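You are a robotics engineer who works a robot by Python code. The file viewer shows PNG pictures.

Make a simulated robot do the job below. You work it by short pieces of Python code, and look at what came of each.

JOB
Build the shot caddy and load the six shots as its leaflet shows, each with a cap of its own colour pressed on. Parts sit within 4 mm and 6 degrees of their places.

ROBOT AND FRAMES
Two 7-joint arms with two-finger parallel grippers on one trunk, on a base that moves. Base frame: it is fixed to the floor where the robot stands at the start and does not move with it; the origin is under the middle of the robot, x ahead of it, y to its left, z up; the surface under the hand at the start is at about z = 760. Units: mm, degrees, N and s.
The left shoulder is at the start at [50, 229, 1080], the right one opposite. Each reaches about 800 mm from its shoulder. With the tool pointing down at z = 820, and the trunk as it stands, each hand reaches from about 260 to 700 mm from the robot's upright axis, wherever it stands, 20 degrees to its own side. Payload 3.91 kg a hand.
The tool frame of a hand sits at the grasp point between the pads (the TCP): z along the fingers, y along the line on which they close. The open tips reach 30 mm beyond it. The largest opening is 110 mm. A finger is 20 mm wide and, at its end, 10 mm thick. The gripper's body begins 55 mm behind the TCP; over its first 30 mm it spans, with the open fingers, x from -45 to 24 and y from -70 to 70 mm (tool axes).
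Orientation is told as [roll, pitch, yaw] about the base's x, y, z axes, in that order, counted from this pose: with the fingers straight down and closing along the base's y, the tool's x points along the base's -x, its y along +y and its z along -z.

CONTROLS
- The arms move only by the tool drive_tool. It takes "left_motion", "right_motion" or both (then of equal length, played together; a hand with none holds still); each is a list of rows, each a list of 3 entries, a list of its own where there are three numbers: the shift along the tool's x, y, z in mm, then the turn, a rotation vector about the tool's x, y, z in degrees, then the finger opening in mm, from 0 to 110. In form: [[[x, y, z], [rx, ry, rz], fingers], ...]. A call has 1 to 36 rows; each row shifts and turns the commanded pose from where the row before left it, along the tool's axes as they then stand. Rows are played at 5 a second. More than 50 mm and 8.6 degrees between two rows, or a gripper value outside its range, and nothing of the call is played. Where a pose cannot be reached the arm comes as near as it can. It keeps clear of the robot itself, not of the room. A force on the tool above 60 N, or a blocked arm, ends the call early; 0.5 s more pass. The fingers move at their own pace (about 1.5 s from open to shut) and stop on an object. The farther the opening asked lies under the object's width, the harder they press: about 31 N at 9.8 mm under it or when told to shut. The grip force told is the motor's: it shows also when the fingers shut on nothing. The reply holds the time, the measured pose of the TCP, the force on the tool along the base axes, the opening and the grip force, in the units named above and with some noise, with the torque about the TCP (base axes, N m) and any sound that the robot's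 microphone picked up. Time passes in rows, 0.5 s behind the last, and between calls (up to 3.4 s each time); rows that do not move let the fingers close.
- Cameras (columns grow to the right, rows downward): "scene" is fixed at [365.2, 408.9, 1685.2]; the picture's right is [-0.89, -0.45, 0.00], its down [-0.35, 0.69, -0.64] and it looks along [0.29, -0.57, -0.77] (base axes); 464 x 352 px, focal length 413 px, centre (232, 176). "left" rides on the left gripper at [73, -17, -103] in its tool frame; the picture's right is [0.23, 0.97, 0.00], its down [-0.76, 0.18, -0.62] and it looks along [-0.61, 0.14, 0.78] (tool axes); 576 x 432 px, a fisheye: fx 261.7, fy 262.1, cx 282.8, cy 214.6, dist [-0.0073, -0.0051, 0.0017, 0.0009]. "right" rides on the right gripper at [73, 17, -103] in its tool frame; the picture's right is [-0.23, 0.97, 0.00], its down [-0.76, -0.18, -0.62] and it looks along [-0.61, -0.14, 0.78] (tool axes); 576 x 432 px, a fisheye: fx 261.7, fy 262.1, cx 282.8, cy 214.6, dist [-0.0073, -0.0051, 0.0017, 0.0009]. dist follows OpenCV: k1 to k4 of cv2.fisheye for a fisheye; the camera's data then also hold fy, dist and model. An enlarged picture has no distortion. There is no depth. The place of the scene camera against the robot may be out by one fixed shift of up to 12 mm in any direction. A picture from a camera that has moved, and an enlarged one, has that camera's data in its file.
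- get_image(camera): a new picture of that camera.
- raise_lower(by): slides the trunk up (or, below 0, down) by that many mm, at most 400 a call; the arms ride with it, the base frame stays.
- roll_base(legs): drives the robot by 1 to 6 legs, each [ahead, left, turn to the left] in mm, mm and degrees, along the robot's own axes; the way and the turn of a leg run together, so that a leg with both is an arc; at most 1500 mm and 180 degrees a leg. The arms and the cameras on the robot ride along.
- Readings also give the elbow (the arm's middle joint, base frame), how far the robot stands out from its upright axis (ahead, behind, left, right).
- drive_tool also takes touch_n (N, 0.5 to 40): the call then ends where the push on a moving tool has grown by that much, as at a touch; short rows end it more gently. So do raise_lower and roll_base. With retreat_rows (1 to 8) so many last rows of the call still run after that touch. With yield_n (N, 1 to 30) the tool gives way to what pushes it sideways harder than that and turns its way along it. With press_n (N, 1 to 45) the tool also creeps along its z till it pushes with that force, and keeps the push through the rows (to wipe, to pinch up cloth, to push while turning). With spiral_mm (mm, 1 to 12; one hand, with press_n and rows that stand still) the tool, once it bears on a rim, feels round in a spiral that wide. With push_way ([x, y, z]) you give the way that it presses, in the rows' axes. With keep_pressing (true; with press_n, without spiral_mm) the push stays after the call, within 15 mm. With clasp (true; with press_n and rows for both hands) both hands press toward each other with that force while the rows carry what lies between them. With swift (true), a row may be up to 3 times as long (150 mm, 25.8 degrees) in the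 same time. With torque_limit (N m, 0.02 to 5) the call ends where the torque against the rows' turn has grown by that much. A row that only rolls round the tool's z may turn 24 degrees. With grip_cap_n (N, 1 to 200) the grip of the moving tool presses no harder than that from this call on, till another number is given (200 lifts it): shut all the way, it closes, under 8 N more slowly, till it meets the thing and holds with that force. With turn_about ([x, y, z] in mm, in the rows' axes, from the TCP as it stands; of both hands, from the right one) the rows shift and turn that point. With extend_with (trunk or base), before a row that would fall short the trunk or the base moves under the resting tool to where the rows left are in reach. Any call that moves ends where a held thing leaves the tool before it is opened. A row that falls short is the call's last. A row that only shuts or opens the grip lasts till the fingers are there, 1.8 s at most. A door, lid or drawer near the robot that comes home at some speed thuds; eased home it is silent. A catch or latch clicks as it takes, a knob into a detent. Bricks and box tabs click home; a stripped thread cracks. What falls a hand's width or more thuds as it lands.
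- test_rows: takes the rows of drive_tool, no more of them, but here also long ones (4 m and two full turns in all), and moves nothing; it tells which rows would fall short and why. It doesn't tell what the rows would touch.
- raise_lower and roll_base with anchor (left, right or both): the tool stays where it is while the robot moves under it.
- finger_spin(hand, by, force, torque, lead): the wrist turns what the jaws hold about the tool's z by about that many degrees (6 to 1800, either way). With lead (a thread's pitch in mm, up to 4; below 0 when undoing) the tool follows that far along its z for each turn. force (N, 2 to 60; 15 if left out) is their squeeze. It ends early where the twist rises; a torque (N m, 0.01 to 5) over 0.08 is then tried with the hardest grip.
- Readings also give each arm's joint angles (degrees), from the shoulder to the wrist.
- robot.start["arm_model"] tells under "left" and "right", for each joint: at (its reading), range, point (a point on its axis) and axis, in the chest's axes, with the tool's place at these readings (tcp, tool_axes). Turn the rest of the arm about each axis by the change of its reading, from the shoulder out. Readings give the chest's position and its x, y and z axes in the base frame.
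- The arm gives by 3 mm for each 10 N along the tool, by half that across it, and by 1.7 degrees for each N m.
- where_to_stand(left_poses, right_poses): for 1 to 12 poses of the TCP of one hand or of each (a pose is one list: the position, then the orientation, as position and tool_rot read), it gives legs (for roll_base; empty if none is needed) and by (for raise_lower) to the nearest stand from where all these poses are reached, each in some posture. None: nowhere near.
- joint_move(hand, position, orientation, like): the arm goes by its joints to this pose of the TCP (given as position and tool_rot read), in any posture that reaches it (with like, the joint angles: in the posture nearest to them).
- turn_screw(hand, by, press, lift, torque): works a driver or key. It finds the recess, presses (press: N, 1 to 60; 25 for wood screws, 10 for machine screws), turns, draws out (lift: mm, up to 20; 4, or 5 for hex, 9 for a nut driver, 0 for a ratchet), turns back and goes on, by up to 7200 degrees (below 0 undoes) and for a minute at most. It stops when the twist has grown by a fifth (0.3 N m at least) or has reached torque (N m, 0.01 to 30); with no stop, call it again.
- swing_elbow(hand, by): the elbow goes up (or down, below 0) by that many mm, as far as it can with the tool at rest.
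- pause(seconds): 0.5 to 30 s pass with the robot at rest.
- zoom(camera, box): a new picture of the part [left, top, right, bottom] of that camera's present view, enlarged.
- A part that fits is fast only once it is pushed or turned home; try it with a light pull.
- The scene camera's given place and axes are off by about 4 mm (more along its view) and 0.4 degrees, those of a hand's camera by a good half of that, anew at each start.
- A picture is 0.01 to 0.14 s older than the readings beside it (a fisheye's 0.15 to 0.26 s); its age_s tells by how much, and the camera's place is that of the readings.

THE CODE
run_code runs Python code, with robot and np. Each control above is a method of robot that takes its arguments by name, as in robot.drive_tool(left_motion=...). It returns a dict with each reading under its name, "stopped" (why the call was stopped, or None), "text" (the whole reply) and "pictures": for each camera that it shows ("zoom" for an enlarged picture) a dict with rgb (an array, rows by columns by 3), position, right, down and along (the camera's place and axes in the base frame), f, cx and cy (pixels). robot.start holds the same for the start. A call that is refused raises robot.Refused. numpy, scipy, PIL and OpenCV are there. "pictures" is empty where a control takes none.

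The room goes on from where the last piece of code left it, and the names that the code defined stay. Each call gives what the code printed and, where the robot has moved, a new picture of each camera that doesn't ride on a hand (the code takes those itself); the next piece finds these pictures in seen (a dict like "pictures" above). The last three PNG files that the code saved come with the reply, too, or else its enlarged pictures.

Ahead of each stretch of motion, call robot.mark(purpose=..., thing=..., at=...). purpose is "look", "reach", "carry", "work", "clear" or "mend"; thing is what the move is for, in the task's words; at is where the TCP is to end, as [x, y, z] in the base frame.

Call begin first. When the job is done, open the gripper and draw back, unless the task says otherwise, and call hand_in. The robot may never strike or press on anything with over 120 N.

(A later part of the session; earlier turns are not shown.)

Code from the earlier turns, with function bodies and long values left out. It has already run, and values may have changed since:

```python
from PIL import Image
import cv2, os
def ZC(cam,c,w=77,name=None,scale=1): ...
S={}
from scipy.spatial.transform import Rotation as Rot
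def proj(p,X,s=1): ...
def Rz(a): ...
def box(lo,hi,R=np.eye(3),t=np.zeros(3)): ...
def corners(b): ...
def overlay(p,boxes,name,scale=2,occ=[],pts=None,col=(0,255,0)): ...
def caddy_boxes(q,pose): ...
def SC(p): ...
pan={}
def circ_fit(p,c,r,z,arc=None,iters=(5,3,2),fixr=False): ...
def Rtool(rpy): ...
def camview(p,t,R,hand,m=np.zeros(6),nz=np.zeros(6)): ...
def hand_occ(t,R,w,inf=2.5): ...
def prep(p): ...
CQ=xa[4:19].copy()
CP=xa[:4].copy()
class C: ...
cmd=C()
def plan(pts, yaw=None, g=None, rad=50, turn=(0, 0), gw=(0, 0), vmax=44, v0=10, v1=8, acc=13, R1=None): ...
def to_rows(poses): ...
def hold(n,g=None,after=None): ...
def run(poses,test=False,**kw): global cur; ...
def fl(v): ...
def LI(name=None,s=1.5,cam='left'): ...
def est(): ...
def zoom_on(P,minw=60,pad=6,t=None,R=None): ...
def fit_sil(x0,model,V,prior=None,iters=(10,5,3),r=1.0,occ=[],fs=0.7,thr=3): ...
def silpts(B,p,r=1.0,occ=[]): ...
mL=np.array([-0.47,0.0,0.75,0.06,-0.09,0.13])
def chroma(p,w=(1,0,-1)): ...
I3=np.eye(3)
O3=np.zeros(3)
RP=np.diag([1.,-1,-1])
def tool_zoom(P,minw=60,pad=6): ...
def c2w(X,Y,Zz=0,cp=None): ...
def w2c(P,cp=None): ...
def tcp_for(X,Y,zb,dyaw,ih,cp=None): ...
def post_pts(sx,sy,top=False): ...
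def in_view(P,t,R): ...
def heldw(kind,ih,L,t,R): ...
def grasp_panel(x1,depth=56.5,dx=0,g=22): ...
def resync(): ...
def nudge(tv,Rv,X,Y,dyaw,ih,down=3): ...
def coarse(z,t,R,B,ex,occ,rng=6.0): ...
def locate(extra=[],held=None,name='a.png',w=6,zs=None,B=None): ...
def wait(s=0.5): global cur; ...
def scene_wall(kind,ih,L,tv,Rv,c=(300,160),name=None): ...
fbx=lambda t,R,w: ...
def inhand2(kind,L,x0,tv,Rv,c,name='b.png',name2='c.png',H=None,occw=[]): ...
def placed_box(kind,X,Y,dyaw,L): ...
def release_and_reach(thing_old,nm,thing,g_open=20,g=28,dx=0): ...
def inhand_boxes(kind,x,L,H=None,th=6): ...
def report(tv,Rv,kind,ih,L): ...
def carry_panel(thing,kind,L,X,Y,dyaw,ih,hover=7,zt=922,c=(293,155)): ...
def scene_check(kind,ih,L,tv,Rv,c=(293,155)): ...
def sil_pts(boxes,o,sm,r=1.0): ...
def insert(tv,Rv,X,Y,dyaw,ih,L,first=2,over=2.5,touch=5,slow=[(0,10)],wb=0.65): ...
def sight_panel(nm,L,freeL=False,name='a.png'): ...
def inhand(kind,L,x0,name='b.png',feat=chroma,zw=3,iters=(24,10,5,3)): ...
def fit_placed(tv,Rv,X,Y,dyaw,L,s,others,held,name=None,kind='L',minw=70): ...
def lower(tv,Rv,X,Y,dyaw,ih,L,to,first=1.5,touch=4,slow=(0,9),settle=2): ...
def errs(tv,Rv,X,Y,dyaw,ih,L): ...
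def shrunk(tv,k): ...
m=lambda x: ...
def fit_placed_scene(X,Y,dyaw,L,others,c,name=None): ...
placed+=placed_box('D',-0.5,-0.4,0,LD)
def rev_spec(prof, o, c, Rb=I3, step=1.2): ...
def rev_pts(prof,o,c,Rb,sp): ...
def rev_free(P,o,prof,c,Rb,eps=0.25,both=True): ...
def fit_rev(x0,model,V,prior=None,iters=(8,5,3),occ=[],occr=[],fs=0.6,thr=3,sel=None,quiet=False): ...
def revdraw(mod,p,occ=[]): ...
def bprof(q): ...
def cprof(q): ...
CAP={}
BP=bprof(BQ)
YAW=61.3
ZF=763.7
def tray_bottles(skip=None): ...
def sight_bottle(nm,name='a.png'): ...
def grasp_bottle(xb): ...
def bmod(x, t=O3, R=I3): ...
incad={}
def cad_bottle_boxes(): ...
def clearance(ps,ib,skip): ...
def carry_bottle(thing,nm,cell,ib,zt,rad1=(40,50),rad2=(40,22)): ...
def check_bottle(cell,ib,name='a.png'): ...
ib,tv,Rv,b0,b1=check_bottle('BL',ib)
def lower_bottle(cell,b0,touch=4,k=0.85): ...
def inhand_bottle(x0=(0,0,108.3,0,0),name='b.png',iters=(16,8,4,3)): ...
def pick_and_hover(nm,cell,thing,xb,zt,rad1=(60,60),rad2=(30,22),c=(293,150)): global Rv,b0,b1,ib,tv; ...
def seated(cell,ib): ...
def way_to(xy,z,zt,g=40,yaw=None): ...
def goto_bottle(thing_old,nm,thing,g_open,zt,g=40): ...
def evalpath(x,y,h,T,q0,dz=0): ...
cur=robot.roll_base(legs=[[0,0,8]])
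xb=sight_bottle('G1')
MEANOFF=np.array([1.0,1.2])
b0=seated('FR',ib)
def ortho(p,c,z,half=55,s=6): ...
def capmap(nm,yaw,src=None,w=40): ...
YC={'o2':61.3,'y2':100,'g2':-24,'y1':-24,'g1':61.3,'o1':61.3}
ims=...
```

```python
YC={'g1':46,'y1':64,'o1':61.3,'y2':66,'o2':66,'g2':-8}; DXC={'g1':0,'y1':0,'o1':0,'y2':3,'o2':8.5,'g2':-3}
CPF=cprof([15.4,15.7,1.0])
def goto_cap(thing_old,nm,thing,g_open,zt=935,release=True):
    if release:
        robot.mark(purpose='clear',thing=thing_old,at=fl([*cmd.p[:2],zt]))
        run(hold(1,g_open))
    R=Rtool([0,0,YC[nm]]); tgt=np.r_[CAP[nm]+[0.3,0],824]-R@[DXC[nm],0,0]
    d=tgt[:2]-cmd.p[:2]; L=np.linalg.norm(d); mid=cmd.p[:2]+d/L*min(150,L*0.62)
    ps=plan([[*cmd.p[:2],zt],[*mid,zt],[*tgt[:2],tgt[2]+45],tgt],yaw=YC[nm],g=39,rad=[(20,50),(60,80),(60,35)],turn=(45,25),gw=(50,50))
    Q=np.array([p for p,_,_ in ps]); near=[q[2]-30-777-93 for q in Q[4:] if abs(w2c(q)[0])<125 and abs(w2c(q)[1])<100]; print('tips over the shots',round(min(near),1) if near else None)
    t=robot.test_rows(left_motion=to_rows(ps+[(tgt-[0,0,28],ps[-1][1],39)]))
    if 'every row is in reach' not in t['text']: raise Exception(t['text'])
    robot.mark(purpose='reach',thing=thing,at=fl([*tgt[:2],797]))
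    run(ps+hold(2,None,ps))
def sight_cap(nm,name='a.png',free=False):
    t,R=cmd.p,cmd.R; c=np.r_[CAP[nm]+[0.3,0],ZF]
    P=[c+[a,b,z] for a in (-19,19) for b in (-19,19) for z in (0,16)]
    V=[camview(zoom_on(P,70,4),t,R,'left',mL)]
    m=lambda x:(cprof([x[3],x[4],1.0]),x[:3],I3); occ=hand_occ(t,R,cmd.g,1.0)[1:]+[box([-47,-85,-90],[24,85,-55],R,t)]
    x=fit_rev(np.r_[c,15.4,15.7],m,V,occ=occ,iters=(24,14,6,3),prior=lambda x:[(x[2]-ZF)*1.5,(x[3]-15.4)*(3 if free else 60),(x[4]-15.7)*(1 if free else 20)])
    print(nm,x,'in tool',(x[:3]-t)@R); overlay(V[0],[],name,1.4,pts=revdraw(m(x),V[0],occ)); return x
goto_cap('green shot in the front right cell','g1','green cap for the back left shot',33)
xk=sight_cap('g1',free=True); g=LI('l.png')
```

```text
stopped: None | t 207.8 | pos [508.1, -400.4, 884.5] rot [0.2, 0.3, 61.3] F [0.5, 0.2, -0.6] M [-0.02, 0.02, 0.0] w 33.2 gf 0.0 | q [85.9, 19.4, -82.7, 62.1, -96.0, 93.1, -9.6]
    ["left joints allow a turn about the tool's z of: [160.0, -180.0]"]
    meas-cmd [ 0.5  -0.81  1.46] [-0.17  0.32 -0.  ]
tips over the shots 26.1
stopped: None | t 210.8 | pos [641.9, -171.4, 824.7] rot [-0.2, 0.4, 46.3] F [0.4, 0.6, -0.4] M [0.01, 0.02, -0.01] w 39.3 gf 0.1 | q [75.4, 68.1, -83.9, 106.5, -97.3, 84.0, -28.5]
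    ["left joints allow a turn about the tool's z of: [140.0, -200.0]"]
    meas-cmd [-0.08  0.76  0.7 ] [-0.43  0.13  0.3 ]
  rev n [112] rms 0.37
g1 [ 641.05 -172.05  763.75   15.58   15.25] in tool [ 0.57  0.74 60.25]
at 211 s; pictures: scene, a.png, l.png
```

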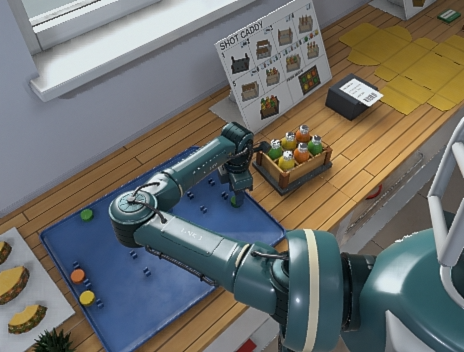

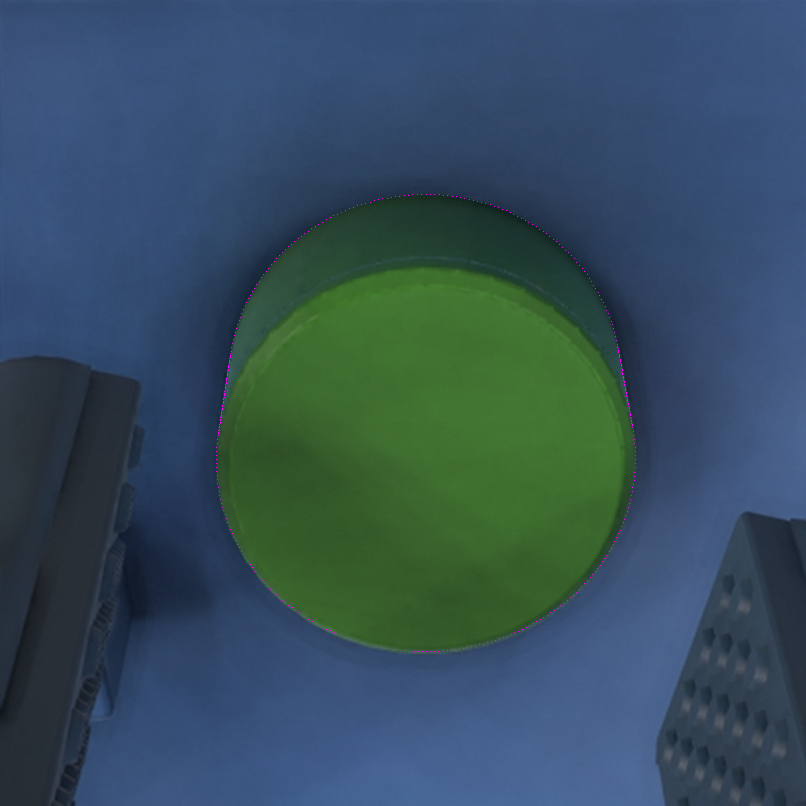

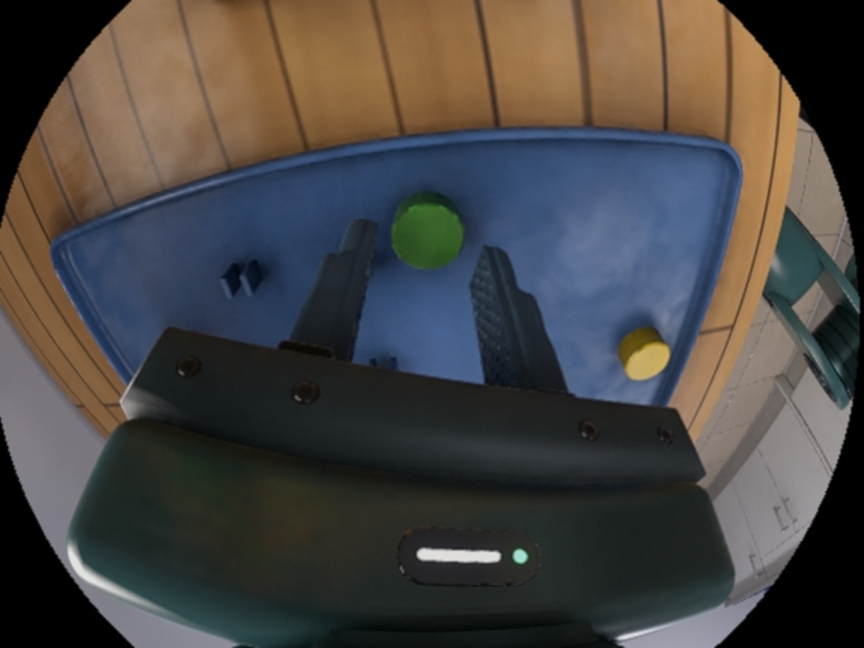

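```python
CPF=cprof([15.5,15.4,1.0])
def clip_boxes(c,yaw=-114.1,gap=9.0,h=14):
    return [box([-6,s*gap/2,0],[6,s*(gap/2+3),h],Rz(yaw),[c[0],c[1],ZF]) for s in (-1,1)]
x=pan['C2']['x']; cc=np.r_[x[:2],0]+Rz(x[2])@[35,0,0]
for b_ in clip_boxes(cc): print(((corners(b_)-np.r_[xk[:2],ZF])@cmd.R)[:4,:2].round(1).tolist())
sv=SC(prep(ZC('scene',(293,152),72)))
pe=SC(S['e']); overlay(SC(S['b']),clip_boxes(cc),'b.png',2)
NECK={}
def measure_necks(sv,name='c.png'):
    pts=[]
    for k,c in incad.items():
        c3=c2w(*c); oth_=[(BP,c2w(*v),I3) for kk,v in incad.items() if kk!=k]
        x=fit_rev(c3[:2],lambda x:(BP,np.r_[x,CP[2]],I3),[sv],iters=(6,4,2),occr=oth_,sel=lambda P:P[:,2]>60,quiet=True)
        top=circ_fit(sv,x,11.0,CP[2]+91.1,iters=(3,2))
        NECK[k]=w2c(np.r_[x,0])[:2]; print(k,np.round(c,1),NECK[k],'top ring',w2c(np.r_[top[:2],0])[:2],top[2].round(2))
        P=revdraw((BP,np.r_[x,CP[2]],I3),sv); pts.append(P[P[:,2]>CP[2]+58])
    overlay(sv,caddy_boxes(CQ,CP)[:1],name,2.2,pts=np.concatenate(pts),occ=placed)
measure_necks(sv)
```

```text
[[-27.5, -20.5], [-16.2, -24.6], [-28.5, -23.3], [-17.3, -27.4]]
[[-31.6, -31.8], [-20.3, -35.9], [-32.6, -34.6], [-21.3, -38.7]]
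BL [-51.2  26.1] [-50.25  26.67] top ring [-49.91  27.02] 10.44
BM [-0.2 26.2] [ 0.65 26.04] top ring [ 1.15 26.43] 10.36
BR [50.2 24.8] [51.02 25.24] top ring [51.67 25.41] 10.39
FL [-50.9 -25.5] [-49.86 -24.68] top ring [-49.51 -24.71] 10.43
FM [  0.9 -26.3] [  2.16 -25.47] top ring [  2.51 -25.38] 10.6
FR [ 51.7 -25.7] [ 52.21 -25.32] top ring [ 52.82 -25.1 ] 10.44
at 211 s; pictures: b.png, c.png
```

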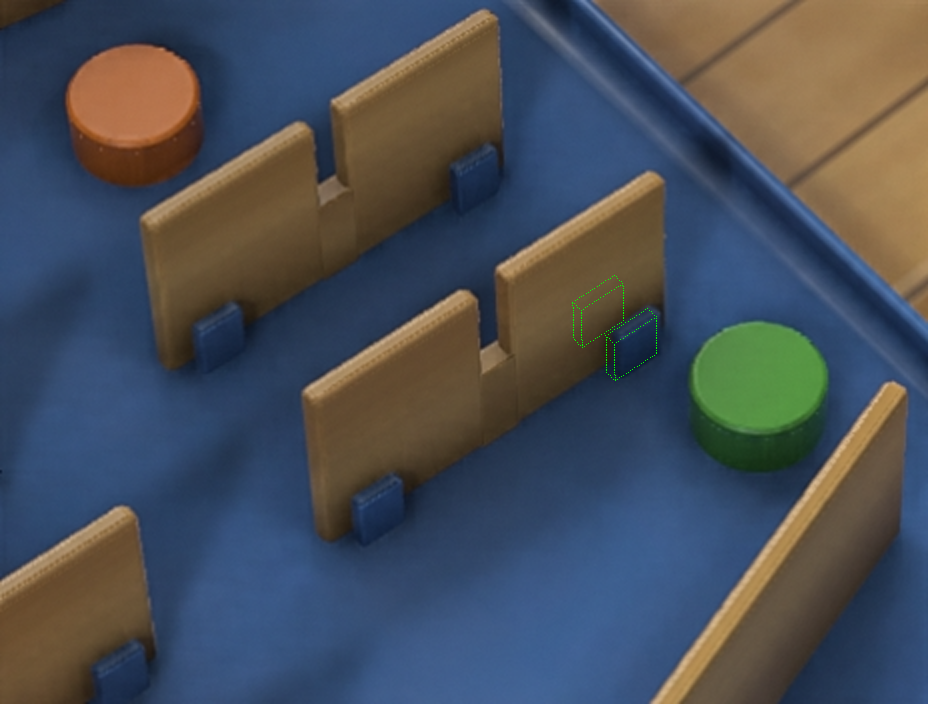

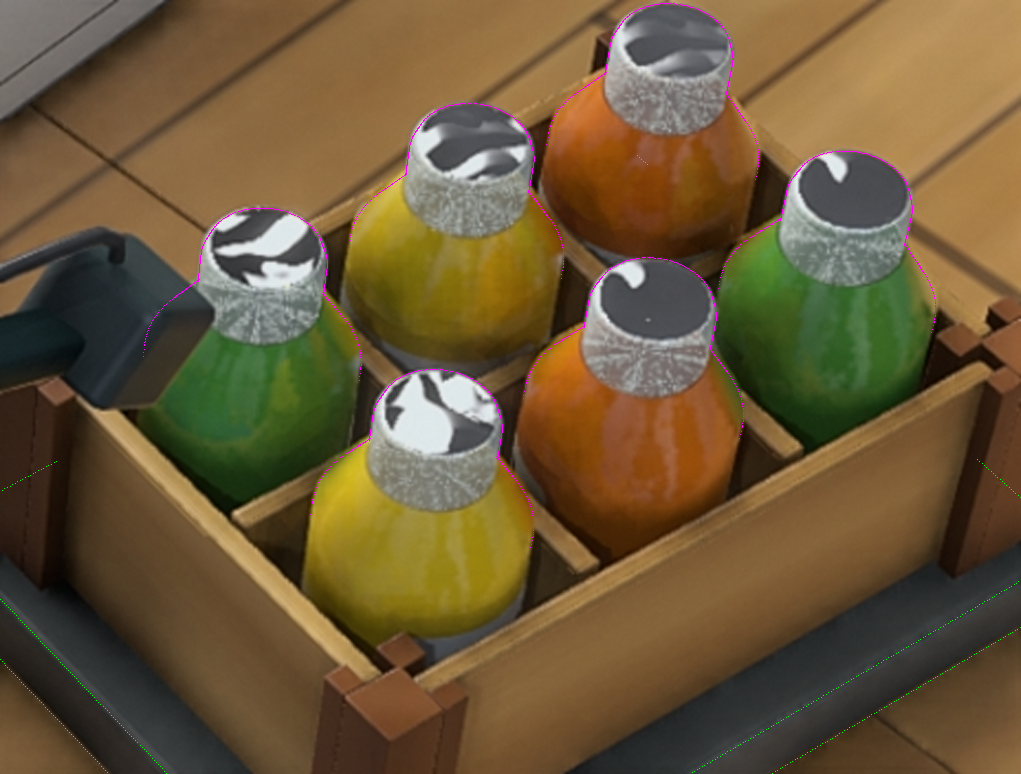

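```python
for k in NECK: NECK[k]=0.7*(NECK[k]-[0.85,0.55])+0.3*np.array(incad[k])
print({k:v.round(2).tolist() for k,v in NECK.items()})
HB=91.8
def grasp_cap(nm,xk,touch=None):
    p=np.r_[xk[:2],(xk[2]+ZF)/2+32.8]-cmd.R@[DXC[nm],0,0]
    ps=plan([p+[0,0,18],p],g=38,rad=5,vmax=12,v0=8,v1=5)
    if touch:
        run(ps,touch_n=touch)
        if cur['stopped']: raise Exception('touched something')
        run(hold(2,0))
    else: run(ps+hold(2,0,ps))
def cmod(x,t=O3,R=I3): return CPF,t+R@np.array(x[:3]),R@Rot.from_euler('xy',x[3:5],degrees=True).as_matrix()@RP
def inhand_cap(x0,name='b.png',iters=(20,10,5,3),zw=1.0):
    x0=np.array(x0,float)
    P=[[x0[0]+a,b,z] for a in (-17,17) for b in (-17,17) for z in (17,33)]
    z=tool_zoom(P,70,4); occ=[box([-11,s*14.7,0],[11,s*27,31]) for s in (-1,1)]+[box([-13,s*14.7,-55],[13,s*35,6]) for s in (-1,1)]
    x=fit_rev(x0,cmod,[z],occ=occ,iters=iters,prior=lambda x:[(x[2]-x0[2])*zw,x[3]*3,x[4]*3])
    print('cap in hand',x); overlay(z,[],name,1.3,pts=revdraw(cmod(x),z,occ)); return x
def carry_cap(thing,cell,ic,yaw,zt=930):
    R=Rtool([0,0,yaw]); tp=c2w(*NECK[cell],HB+6)-R@ic[:3]-np.r_[MEANOFF,0.5]
    d=tp[:2]-cmd.p[:2]; L=np.linalg.norm(d); back=tp[:2]-d/L*min(150,L*0.75)
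    ps=plan([[*cmd.p[:2],cmd.p[2]+60],[*back,zt],[*tp[:2],zt],tp],yaw=yaw,rad=[(38,50),(60,60),(40,18)],turn=(30,25),vmax=44,acc=12)
    Q=np.array([p for p,_,_ in ps]); Q=np.concatenate([np.linspace(a,b,6) for a,b in zip(Q[:-1],Q[1:])])
    near=[q[2]-ic[2]-777-(HB+2) for q in Q if min(np.linalg.norm(w2c(q)[:2]-v) for k,v in NECK.items() if k!=cell)<48]; print('cap over the other shots',round(min(near),1) if near else None)
    if near and min(near)<5: raise Exception('too low')
    t=robot.test_rows(left_motion=to_rows(ps))
    if 'every row is in reach' not in t['text']: raise Exception(t['text'])
    robot.mark(purpose='carry',thing=thing,at=fl(tp-[0,0,20]))
    run(ps+hold(2,None,ps))
def check_cap(cell,ic,c=(293,148)):
    ic=inhand_cap(ic,iters=(8,5,3))
    held=[box([-16,-16,ic[2]-16],[16,16,ic[2]],I3,[ic[0],ic[1],0])]
    tv,Rv,zs=locate(held=held,extra=placed+cad_bottle_boxes(),w=30,name='a.png')
    _,cc,Rb=cmod(ic,tv,Rv); b0=w2c(cc); print('cap bottom',b0,'neck',NECK[cell],'tilt',np.degrees(np.arccos(Rb[2,2])).round(2))
    # the neck as the hand camera sees it
    cb=c2w(*NECK[cell]); z=camview(zoom_on([cb+[a,b,h] for a in (-24,24) for b in (-24,24) for h in (60,108)],70,2,tv,Rv),tv,Rv,'left',mL)
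    occ=hand_occ(tv,Rv,30,1.5)[1:]+placed; occr=[cmod(ic,tv,Rv)]+[(BP,c2w(*v),I3) for k,v in NECK.items() if k!=cell]
    pts=np.r_[revdraw((BP,cb+[0,0,0.5],I3),z,occ),revdraw(cmod(ic,tv,Rv),z,occ),[cb+[12.05*np.cos(a),12.05*np.sin(a),77.3] for a in np.linspace(0,6.28,200)]]
    overlay(z,[],'b.png',1.5,pts=pts)
    sv=SC(prep(ZC('scene',c,72))); overlay(sv,[],'c.png',2,pts=revdraw(cmod(ic,tv,Rv),sv))
    return ic,tv,Rv,b0
grasp_cap('g1',xk); ic=inhand_cap([0,0,32.8,0,0])
if 28<cur['left_gripper_width']<32:
    MEANOFF=np.array([1.3,1.0])
    carry_cap('green cap onto the back left shot','BL',ic,YAW)
    ic,tv,Rv,b0=check_cap('BL',ic)
```

```text
{'BL': [-51.13, 26.12], 'BM': [-0.2, 25.69], 'BR': [50.17, 24.73], 'FL': [-50.76, -25.33], 'FM': [1.2, -26.1], 'FR': [51.44, -25.82]}
stopped: None | t 212.5 | pos [640.8, -172.2, 795.2] rot [0.0, 0.4, 46.3] F [-0.7, 0.1, 0.7] M [-0.02, 0.01, -0.01] w 29.9 gf 31.2 | q [72.4, 67.1, -85.1, 105.2, -99.6, 80.5, -28.4]
    ["left joints allow a turn about the tool's z of: [140.0, -200.0]"]
    meas-cmd [-0.25 -0.15 -1.33] [-0.29  0.28  0.3 ]
  rev n [81] rms 0.41
cap in hand [-0.49 -0.09 32.29  0.08  0.08]
cap over the other shots None
stopped: None | t 215.0 | pos [602.8, -334.2, 907.4] rot [0.0, 0.2, 61.4] F [-0.2, -0.1, 0.7] M [-0.01, 0.01, 0.01] w 29.9 gf 31.3 | q [86.6, 37.1, -80.5, 74.1, -94.6, 96.2, -15.4]
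    ["left joints allow a turn about the tool's z of: [150.0, -190.0]"]
    meas-cmd [-0.3   0.42  0.8 ] [-0.18  0.1   0.1 ]
  rev n [82] rms 0.32
cap in hand [-0.43 -0.16 32.06  0.12 -0.09]
n [0, 34, 43, 210] rms 0.355
seen-meas [ 1.1   1.   -0.42]  seen-cmd [0.8  1.42 0.38] [-0.11 -0.04  0.16]
cap bottom [-51.16  25.59  97.91] neck [-51.13  26.12] tilt 0.21
at 215 s; pictures: scene, a.png, b.png, c.png
```

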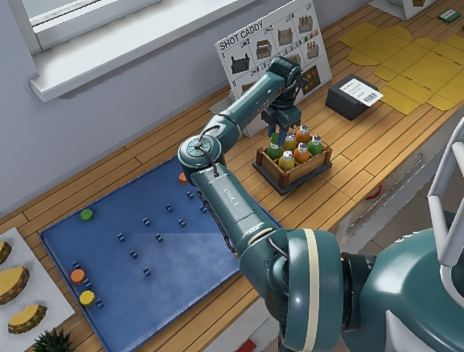

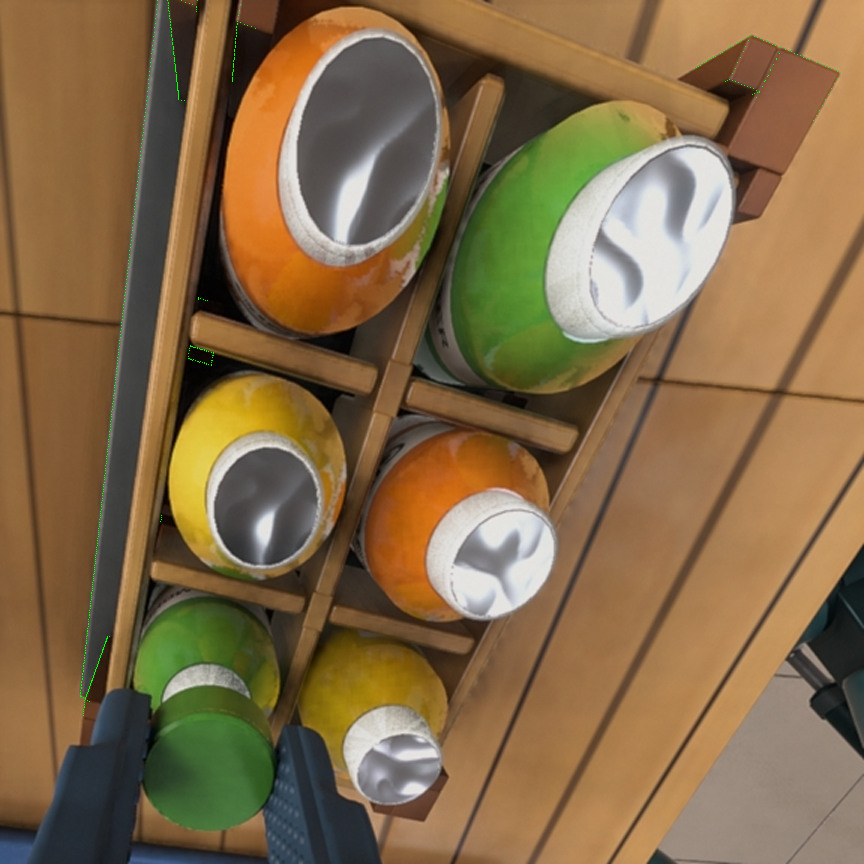

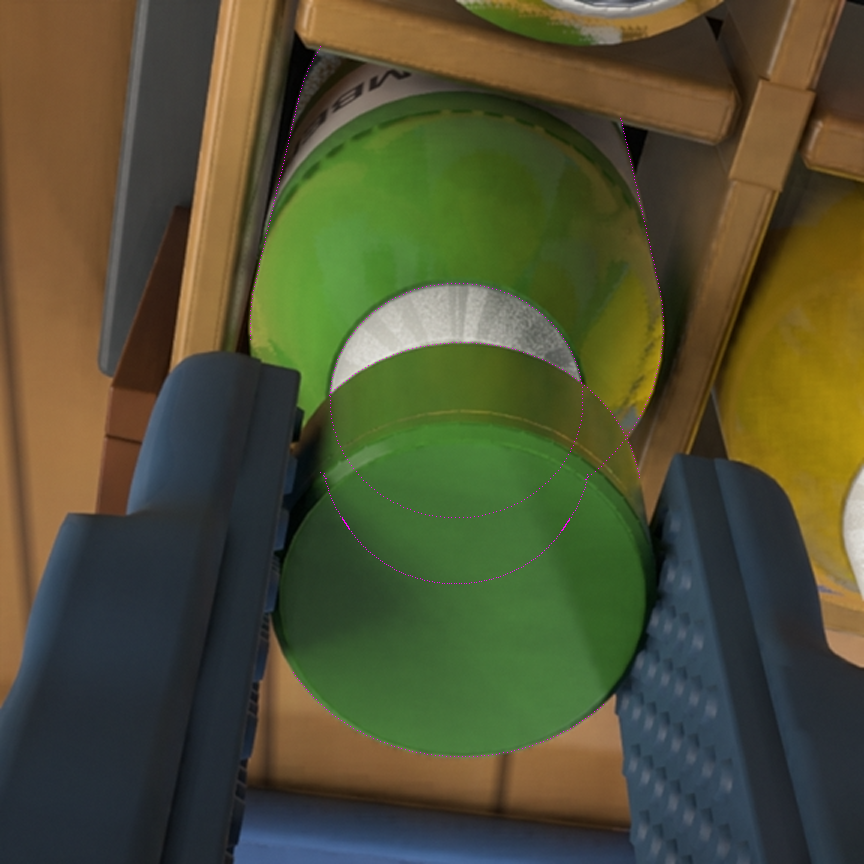

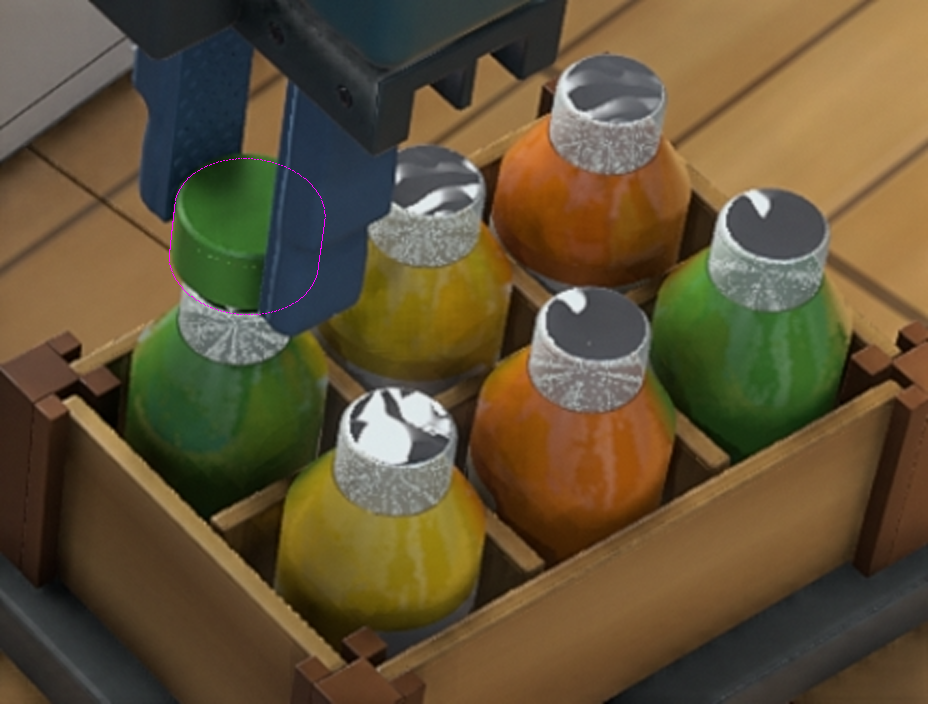

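```python
def set_cap(cell,b0,touch=6,k=0.9,to=74):
    d=Rz(CP[3])@np.r_[NECK[cell]-b0[:2],0]*k; p=cmd.p+d; D=b0[2]-to; R1=cmd.R
    zs_=np.arange(2,D+1,2.0); ps=[(p-[0,0,z],R1,cmd.g) for z in zs_]; z0=cur['left_position'][2]
    run(ps,touch_n=touch); dz=z0-cur['left_position'][2]; print('went down',round(dz,1),'cap bottom at',round(b0[2]-dz,1))
    if cur['stopped']: cmd.p=p-[0,0,dz]; cmd.R=R1
robot.mark(purpose='work',thing='press the green cap onto the back left shot',at=fl(cmd.p-[0,0,20]))
set_cap('BL',b0)
ic2,tv,Rv,b1=check_cap('BL',ic)
```

```text
stopped: stopped in row 12 (left hand): the force on the tool changed by as much as was asked; the commanded pose now lies on the row's line, as far along as the tool got | t 218.0 | pos [602.2, -335.3, 888.6] rot [0.0, 0.2, 61.4] F [0.8, -0.5, 0.8] M [-0.03, -0.02, -0.01] w 29.9 gf 31.1 | q [84.8, 37.2, -81.1, 74.1, -95.6, 94.2, -15.5]
    ["left joints allow a turn about the tool's z of: [150.0, -190.0]", 'heard: snap', "stopped in row 12 (left hand): the force on the tool changed by as much as was asked; the commanded pose now lies on the row's line, as far along as the tool got"]
    resynced
went down 18.8 cap bottom at 79.1
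  rev n [82] rms 0.27
cap in hand [-0.35 -0.16 31.89  0.09 -0.12]
n [0, 16, 21, 143] rms 0.478
seen-meas [-3.77 -5.55  5.49]  seen-cmd [-5.07 -5.98  6.29] [-0.11  0.08  0.08]
cap bottom [-41.71  24.37  85.19] neck [-51.13  26.12] tilt 0.07
at 218 s; pictures: scene, a.png, b.png, c.png
```

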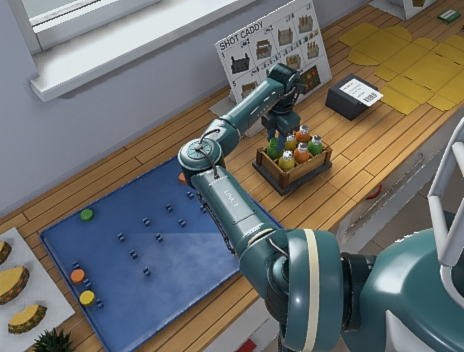

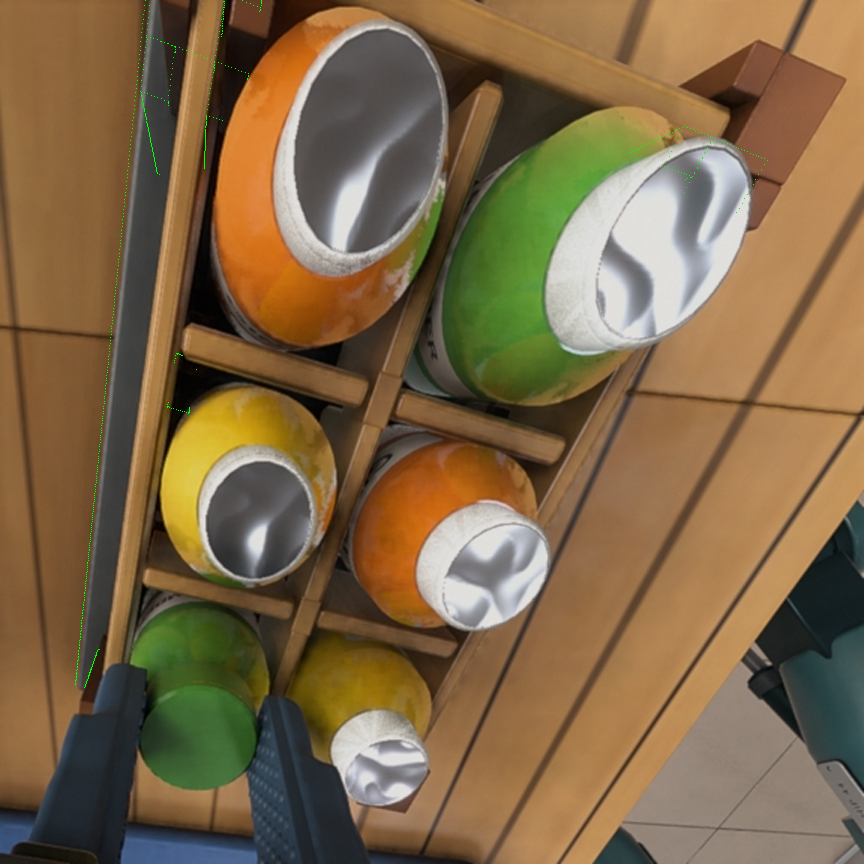

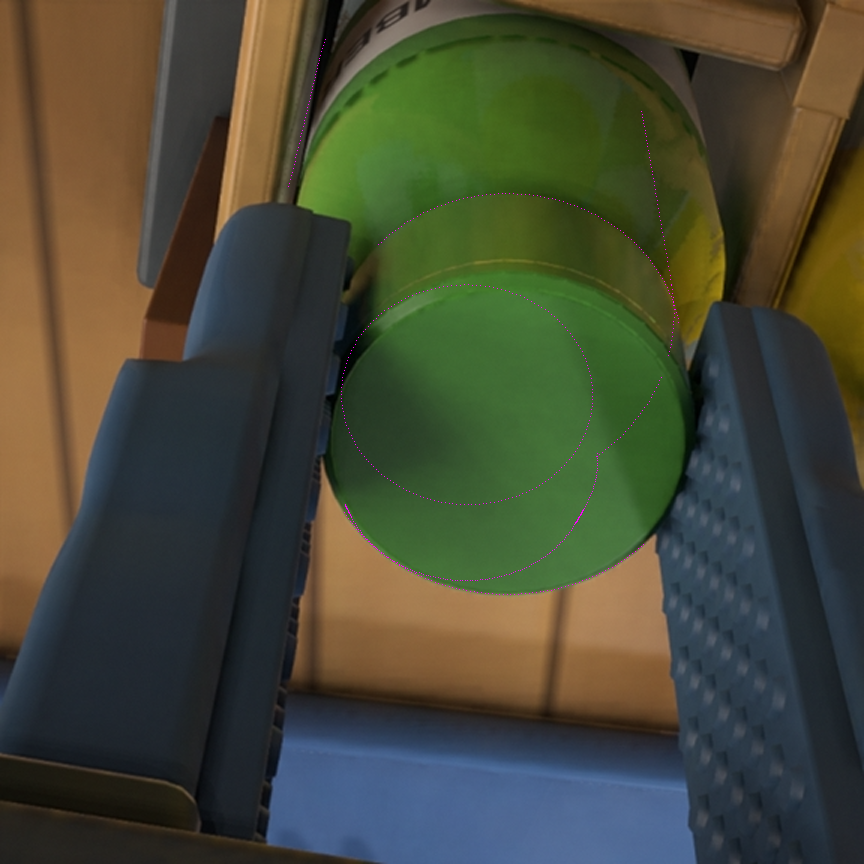

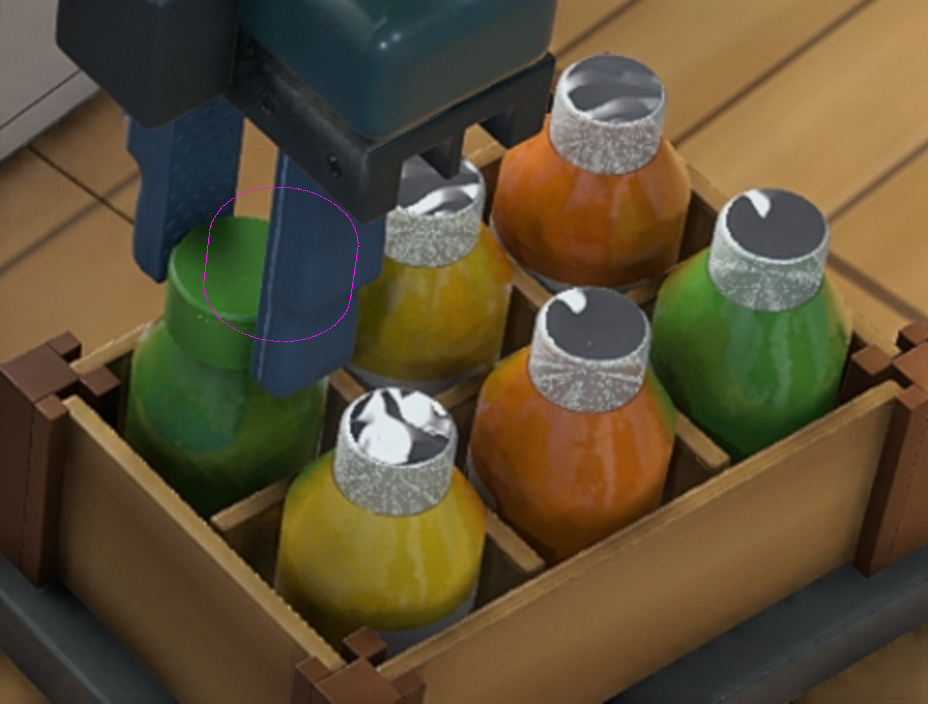

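```python
def press(n=15,D=9):
    p=cmd.p.copy(); R1=cmd.R; z0=cur['left_position'][2]
    run([(p-[0,0,z],R1,cmd.g) for z in np.arange(1.5,D+.1,1.5)],touch_n=n); dz=z0-cur['left_position'][2]; print('sank',round(dz,1))
    if cur['stopped']: cmd.p=p-[0,0,dz]; cmd.R=R1
def capzoom():
    return tool_zoom([[a,b,z] for a in (-10,34) for b in (-26,26) for z in (17,62)],70,2)
press()
za=capzoom(); z0=cur['left_position'][2]
ps=[(cmd.p+[0,0,z],cmd.R,cmd.g) for z in (2.5,5)]; run(ps+hold(2,None,ps)); print('rose',cur['left_position'][2]-z0)
zb=capzoom()
Image.fromarray(np.hstack([np.array(za['rgb']),np.array(zb['rgb'])]).astype(np.uint8)).save('a.png')
```

```text
stopped: stopped in row 6 (left hand): the force on the tool changed by as much as was asked; the commanded pose now lies on the row's line, as far along as the tool got | t 220.0 | pos [602.6, -335.5, 888.6] rot [0.1, 0.3, 61.3] F [-0.1, -0.3, 2.1] M [-0.01, 0.08, -0.02] w 29.9 gf 30.7 | q [84.8, 37.2, -81.0, 73.9, -95.5, 94.2, -15.8]
    ["left joints allow a turn about the tool's z of: [150.0, -190.0]", "stopped in row 6 (left hand): the force on the tool changed by as much as was asked; the commanded pose now lies on the row's line, as far along as the tool got"]
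    resynced
sank 0.0
stopped: None | t 220.9 | pos [603.1, -335.9, 892.0] rot [0.0, 0.2, 61.4] F [-0.3, 0.3, -0.9] M [0.02, 0.0, 0.0] w 29.9 gf 30.8 | q [85.2, 37.2, -80.9, 74.0, -95.4, 94.7, -15.6]
    ["left joints allow a turn about the tool's z of: [150.0, -190.0]"]
    meas-cmd [-0.4  -1.03 -0.8 ] [-0.18  0.1   0.1 ]
rose 3.3999999999999773
at 221 s; pictures: scene, a.png
```

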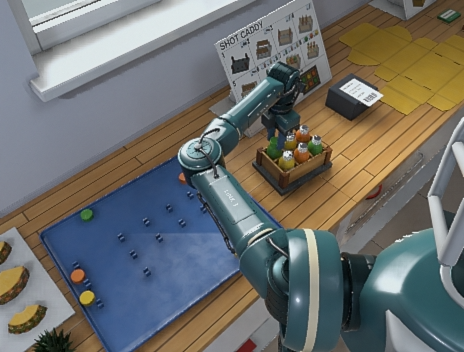

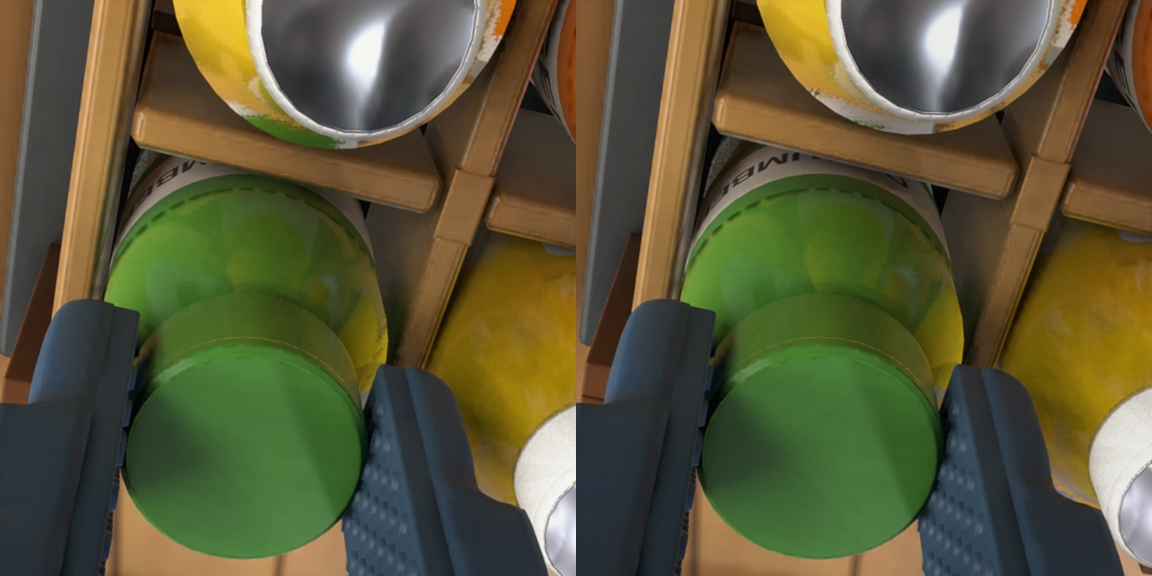

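```python
def put_back():
    ps=[(cmd.p-[0,0,z],cmd.R,cmd.g) for z in (2.5,5.3)]; run(ps)
put_back()
goto_cap('capped green shot, back left','y1','yellow cap for the back middle shot',39)
xk=sight_cap('y1')
```

```text
stopped: None | t 221.6 | pos [603.1, -334.4, 889.3] rot [0.0, 0.2, 61.4] F [0.2, 0.8, 0.0] M [0.02, -0.01, -0.01] w 29.9 gf 30.6 | q [84.8, 37.2, -81.0, 74.0, -95.6, 94.3, -15.6]
    ["left joints allow a turn about the tool's z of: [150.0, -190.0]"]
    meas-cmd [-0.4   0.47  1.8 ] [-0.18  0.1   0.1 ]
stopped: None | t 222.2 | pos [603.1, -334.4, 889.4] rot [-0.2, 0.2, 61.5] F [-0.1, -0.2, -0.6] M [0.0, 0.0, 0.02] w 39.0 gf 0.0 | q [84.8, 37.2, -81.0, 74.0, -95.6, 94.3, -15.3]
    ["left joints allow a turn about the tool's z of: [150.0, -190.0]"]
    meas-cmd [-0.4   0.47  1.9 ] [-0.27 -0.08  0.2 ]
tips over the shots None
stopped: None | t 225.1 | pos [564.3, -40.8, 822.6] rot [0.1, -0.1, 64.2] F [0.6, 0.8, 0.8] M [-0.03, -0.01, -0.01] w 39.0 gf 0.0 | q [67.4, 88.2, -83.4, 138.8, -102.6, 80.1, 2.6]
    ["left joints allow a turn about the tool's z of: [170.0, -170.0]"]
    meas-cmd [-2.09 -0.68 -1.4 ] [0.13 0.05 0.2 ]
  rev n [114] rms 0.39
y1 [566.34 -39.85 765.44  15.41  15.69] in tool [-0.22  0.16 58.56]
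at 225 s; pictures: scene, a.png
```

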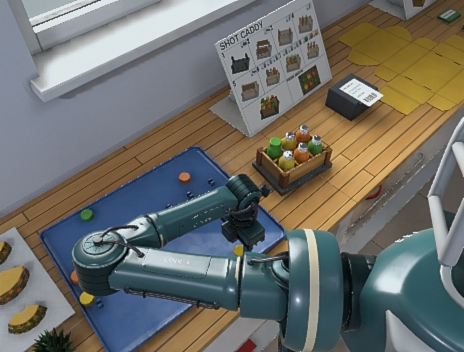

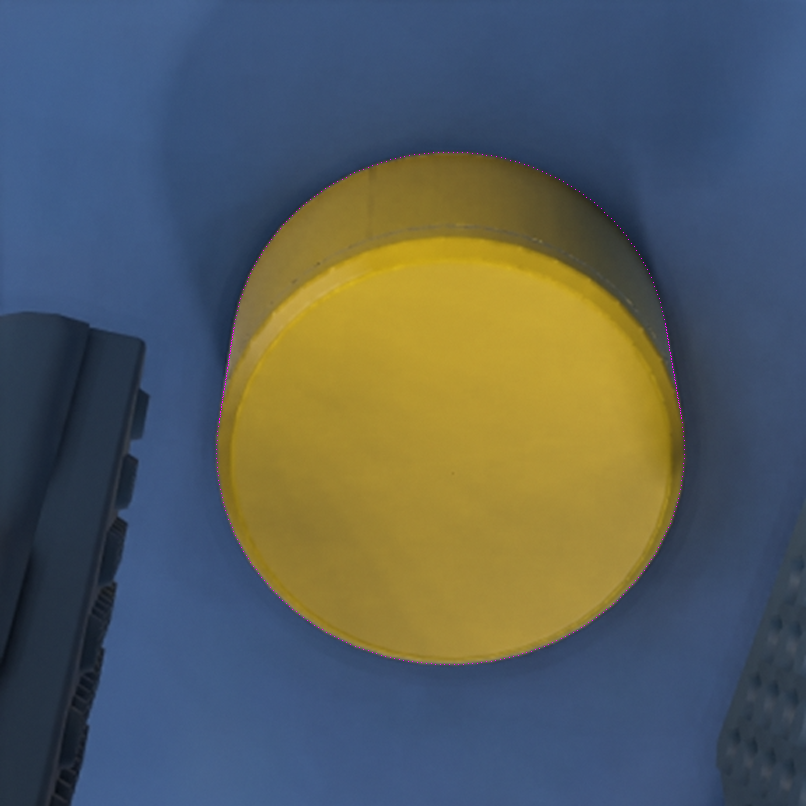

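```python
capped={'BL'}
def sight_cap(nm,name='a.png'):
    t,R=cmd.p,cmd.R; c=np.r_[CAP[nm]+[0.3,0],ZF]
    P=[c+[a,b,z] for a in (-19,19) for b in (-19,19) for z in (0,16)]
    V=[camview(zoom_on(P,70,4),t,R,'left',mL)]
    m=lambda x:(CPF,x[:3],I3); occ=hand_occ(t,R,cmd.g,1.0)[1:]+[box([-47,-85,-90],[24,85,-55],R,t)]
    x=fit_rev(c,m,V,occ=occ,iters=(24,14,6,3),prior=lambda x:[(x[2]-ZF)*1.5])
    print(nm,x,'in tool',(x[:3]-t)@R); overlay(V[0],[],name,1.2,pts=revdraw(m(x),V[0],occ)); return x
def check_cap(cell,ic,c=(293,148)):
    ic=inhand_cap(ic,iters=(8,5,3))
    held=[box([-16,-16,ic[2]-16],[16,16,ic[2]],I3,[ic[0],ic[1],0])]
    tv,Rv,zs=locate(held=held,extra=placed+cad_bottle_boxes(),w=30,name=None)
    guess=cmd.p+np.r_[MEANOFF,0.5]
    if np.abs(tv-guess).max()>3.2: print('caddy fit rejected'); tv,Rv=guess,cmd.R
    _,cc,Rb=cmod(ic,tv,Rv); b0=w2c(cc)
    cb=c2w(*NECK[cell]); z=camview(zoom_on([cb+[a,b,h] for a in (-24,24) for b in (-24,24) for h in (60,108)],70,2,tv,Rv),tv,Rv,'left',mL)
    ring=circ_fit(z,cb[:2],12.05,cb[2]+77.3,arc=58,iters=(14,7,3),fixr=True); nk=w2c(np.r_[ring[:2],0])[:2]
    print('cap bottom',b0,'neck',NECK[cell],'neck seen',nk,'tilt',np.degrees(np.arccos(Rb[2,2])).round(2))
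    occ=hand_occ(tv,Rv,30,1.5)[1:]+placed; cb=np.r_[ring[:2],cb[2]]
    pts=np.r_[revdraw((BP,cb+[0,0,0.5],I3),z,occ),revdraw(cmod(ic,tv,Rv),z,occ),[cb+[12.05*np.cos(a),12.05*np.sin(a),77.3] for a in np.linspace(0,6.28,200)]]
    overlay(z,[],'b.png',1.3,pts=pts)
    sv=SC(prep(ZC('scene',c,72))); overlay(sv,[],'c.png',1.6,pts=revdraw(cmod(ic,tv,Rv),sv))
    if np.linalg.norm(nk-NECK[cell])<2: b0[:2]-=0.7*(nk-NECK[cell])
    return ic,tv,Rv,b0
def fetch_cap(nm,cell,thing,xk,yaw=None,touch=None):
    global ic,tv,Rv,b0
    grasp_cap(nm,xk,touch); ic=inhand_cap([DXC[nm],0,32.5,0,0],name='a.png')
    if not(27.5<cur['left_gripper_width']<32 and abs(ic[0]-DXC[nm])<2.5): raise Exception('grip is off')
    carry_cap(thing,cell,ic,YAW if yaw is None else yaw)
    ic,tv,Rv,b0=check_cap(cell,ic)
fetch_cap('y1','BM','yellow cap onto the back middle shot',xk)
```

```text
stopped: None | t 226.8 | pos [564.6, -40.3, 795.3] rot [0.4, 0.3, 64.3] F [-0.4, -0.1, -0.9] M [0.01, -0.03, 0.0] w 29.9 gf 30.9 | q [63.9, 87.1, -85.9, 137.1, -107.0, 75.9, 3.0]
    ["left joints allow a turn about the tool's z of: [170.0, -160.0]"]
    meas-cmd [-1.74 -0.45 -2.07] [-0.1   0.49  0.3 ]
  rev n [82] rms 0.29
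cap in hand [-0.56 -0.23 32.07  0.18 -0.19]
cap over the other shots 19.8
stopped: None | t 230.1 | pos [577.4, -379.0, 907.2] rot [-0.2, 0.2, 61.6] F [-0.5, 0.3, 0.5] M [-0.02, 0.01, 0.04] w 29.9 gf 31.1 | q [86.9, 27.1, -79.8, 62.5, -96.5, 96.2, -16.7]
    ["left joints allow a turn about the tool's z of: [150.0, -190.0]"]
    meas-cmd [-0.85  0.17  0.82] [-0.27 -0.08  0.3 ]
  rev n [80] rms 0.25
cap in hand [-0.57 -0.22 32.17  0.22 -0.15]
n [0, 0, 137, 221, 472] rms 0.429
seen-meas [1.44 0.36 1.3 ]  seen-cmd [0.59 0.53 2.12] [ 0.11 -0.56  0.23]
cap bottom [ 0.35 25.53 99.33] neck [-0.2  25.69] neck seen [-0.34 25.74] tilt 0.83
at 230 s; pictures: scene, a.png, b.png, c.png
```

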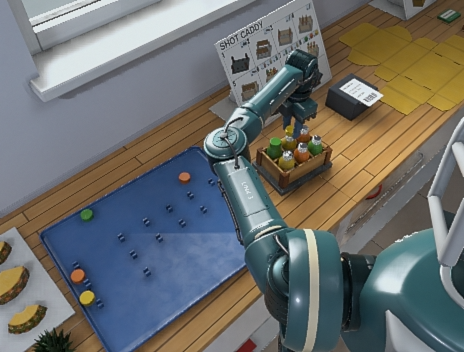

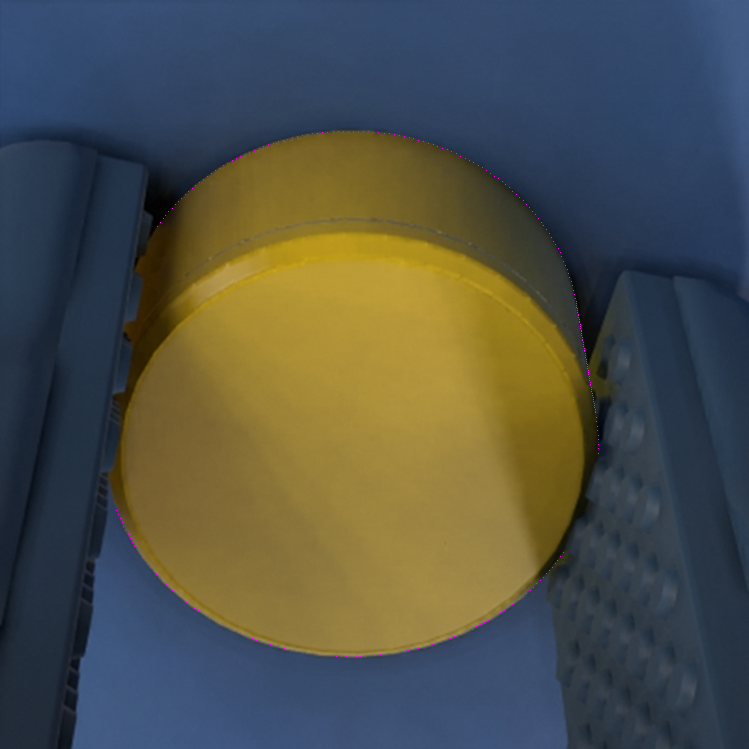

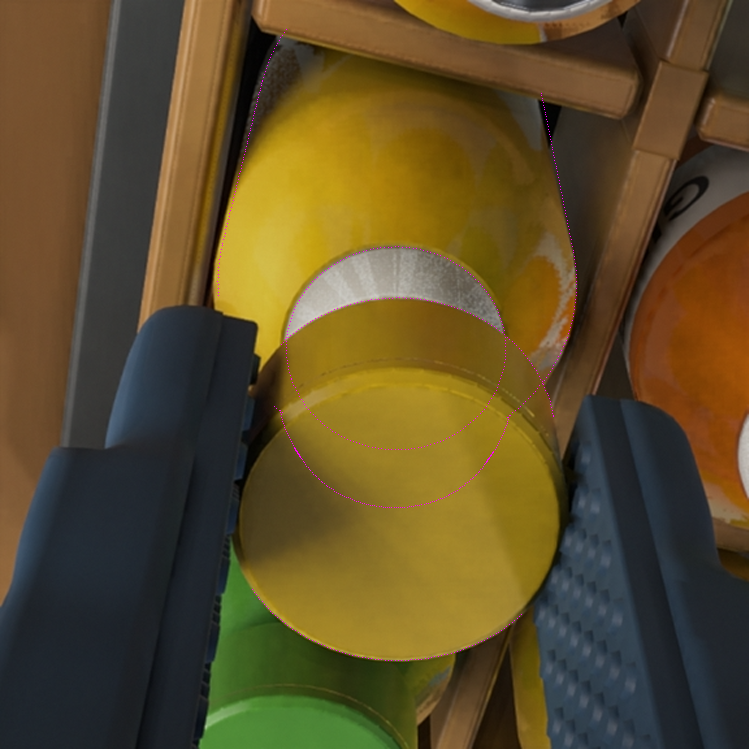

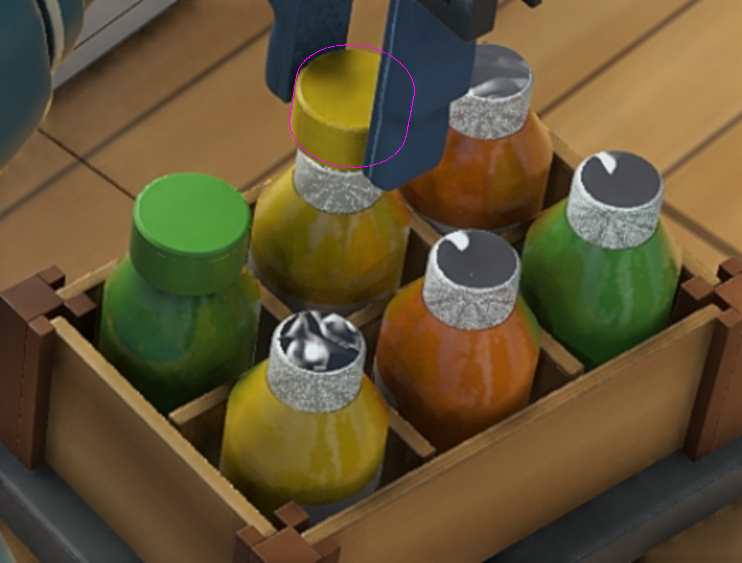

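```python
def press_and_pull(cell,b0,thing):
    robot.mark(purpose='work',thing=thing,at=fl(cmd.p-[0,0,b0[2]-79]))
    zb0=cur['left_position'][2]-b0[2]
    set_cap(cell,b0,touch=14,to=69)
    snap='snap' in cur['text']; h=cur['left_position'][2]-zb0; print('snap',snap,'cap bottom',round(h,1))
    if h>82: return False
    za=capzoom(); z0=cur['left_position'][2]
    ps=[(cmd.p+[0,0,z],cmd.R,cmd.g) for z in (2.5,5)]; run(ps+hold(1,None,ps)); print('rose',round(cur['left_position'][2]-z0,1))
    zb=capzoom()
    Image.fromarray(np.hstack([np.array(za['rgb']),np.array(zb['rgb'])]).astype(np.uint8)).save('a.png')
    return snap
press_and_pull('BM',b0,'press the yellow cap onto the back middle shot')
```

```text
stopped: stopped in row 15 (left hand): the force on the tool changed by as much as was asked; the commanded pose now lies on the row's line, as far along as the tool got | t 233.6 | pos [577.5, -379.7, 888.1] rot [-0.1, 0.4, 61.6] F [-0.2, 0.6, 2.1] M [-0.01, 0.05, -0.02] w 29.9 gf 31.2 | q [85.3, 27.1, -80.3, 62.5, -97.3, 94.3, -16.9]
    ["left joints allow a turn about the tool's z of: [150.0, -190.0]", 'heard: snap', "stopped in row 15 (left hand): the force on the tool changed by as much as was asked; the commanded pose now lies on the row's line, as far along as the tool got"]
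    resynced
went down 19.1 cap bottom at 80.2
snap True cap bottom 80.2
stopped: None | t 234.6 | pos [578.7, -379.4, 893.6] rot [-0.1, 0.3, 61.7] F [0.1, 1.0, -0.8] M [0.01, 0.02, 0.0] w 29.9 gf 31.4 | q [85.6, 27.2, -80.2, 62.6, -97.0, 94.8, -16.9]
    ["left joints allow a turn about the tool's z of: [150.0, -190.0]"]
    meas-cmd [ 0.02 -0.65  1.32] [-0.31  0.06  0.4 ]
rose 5.5
at 235 s; pictures: scene, a.png
```

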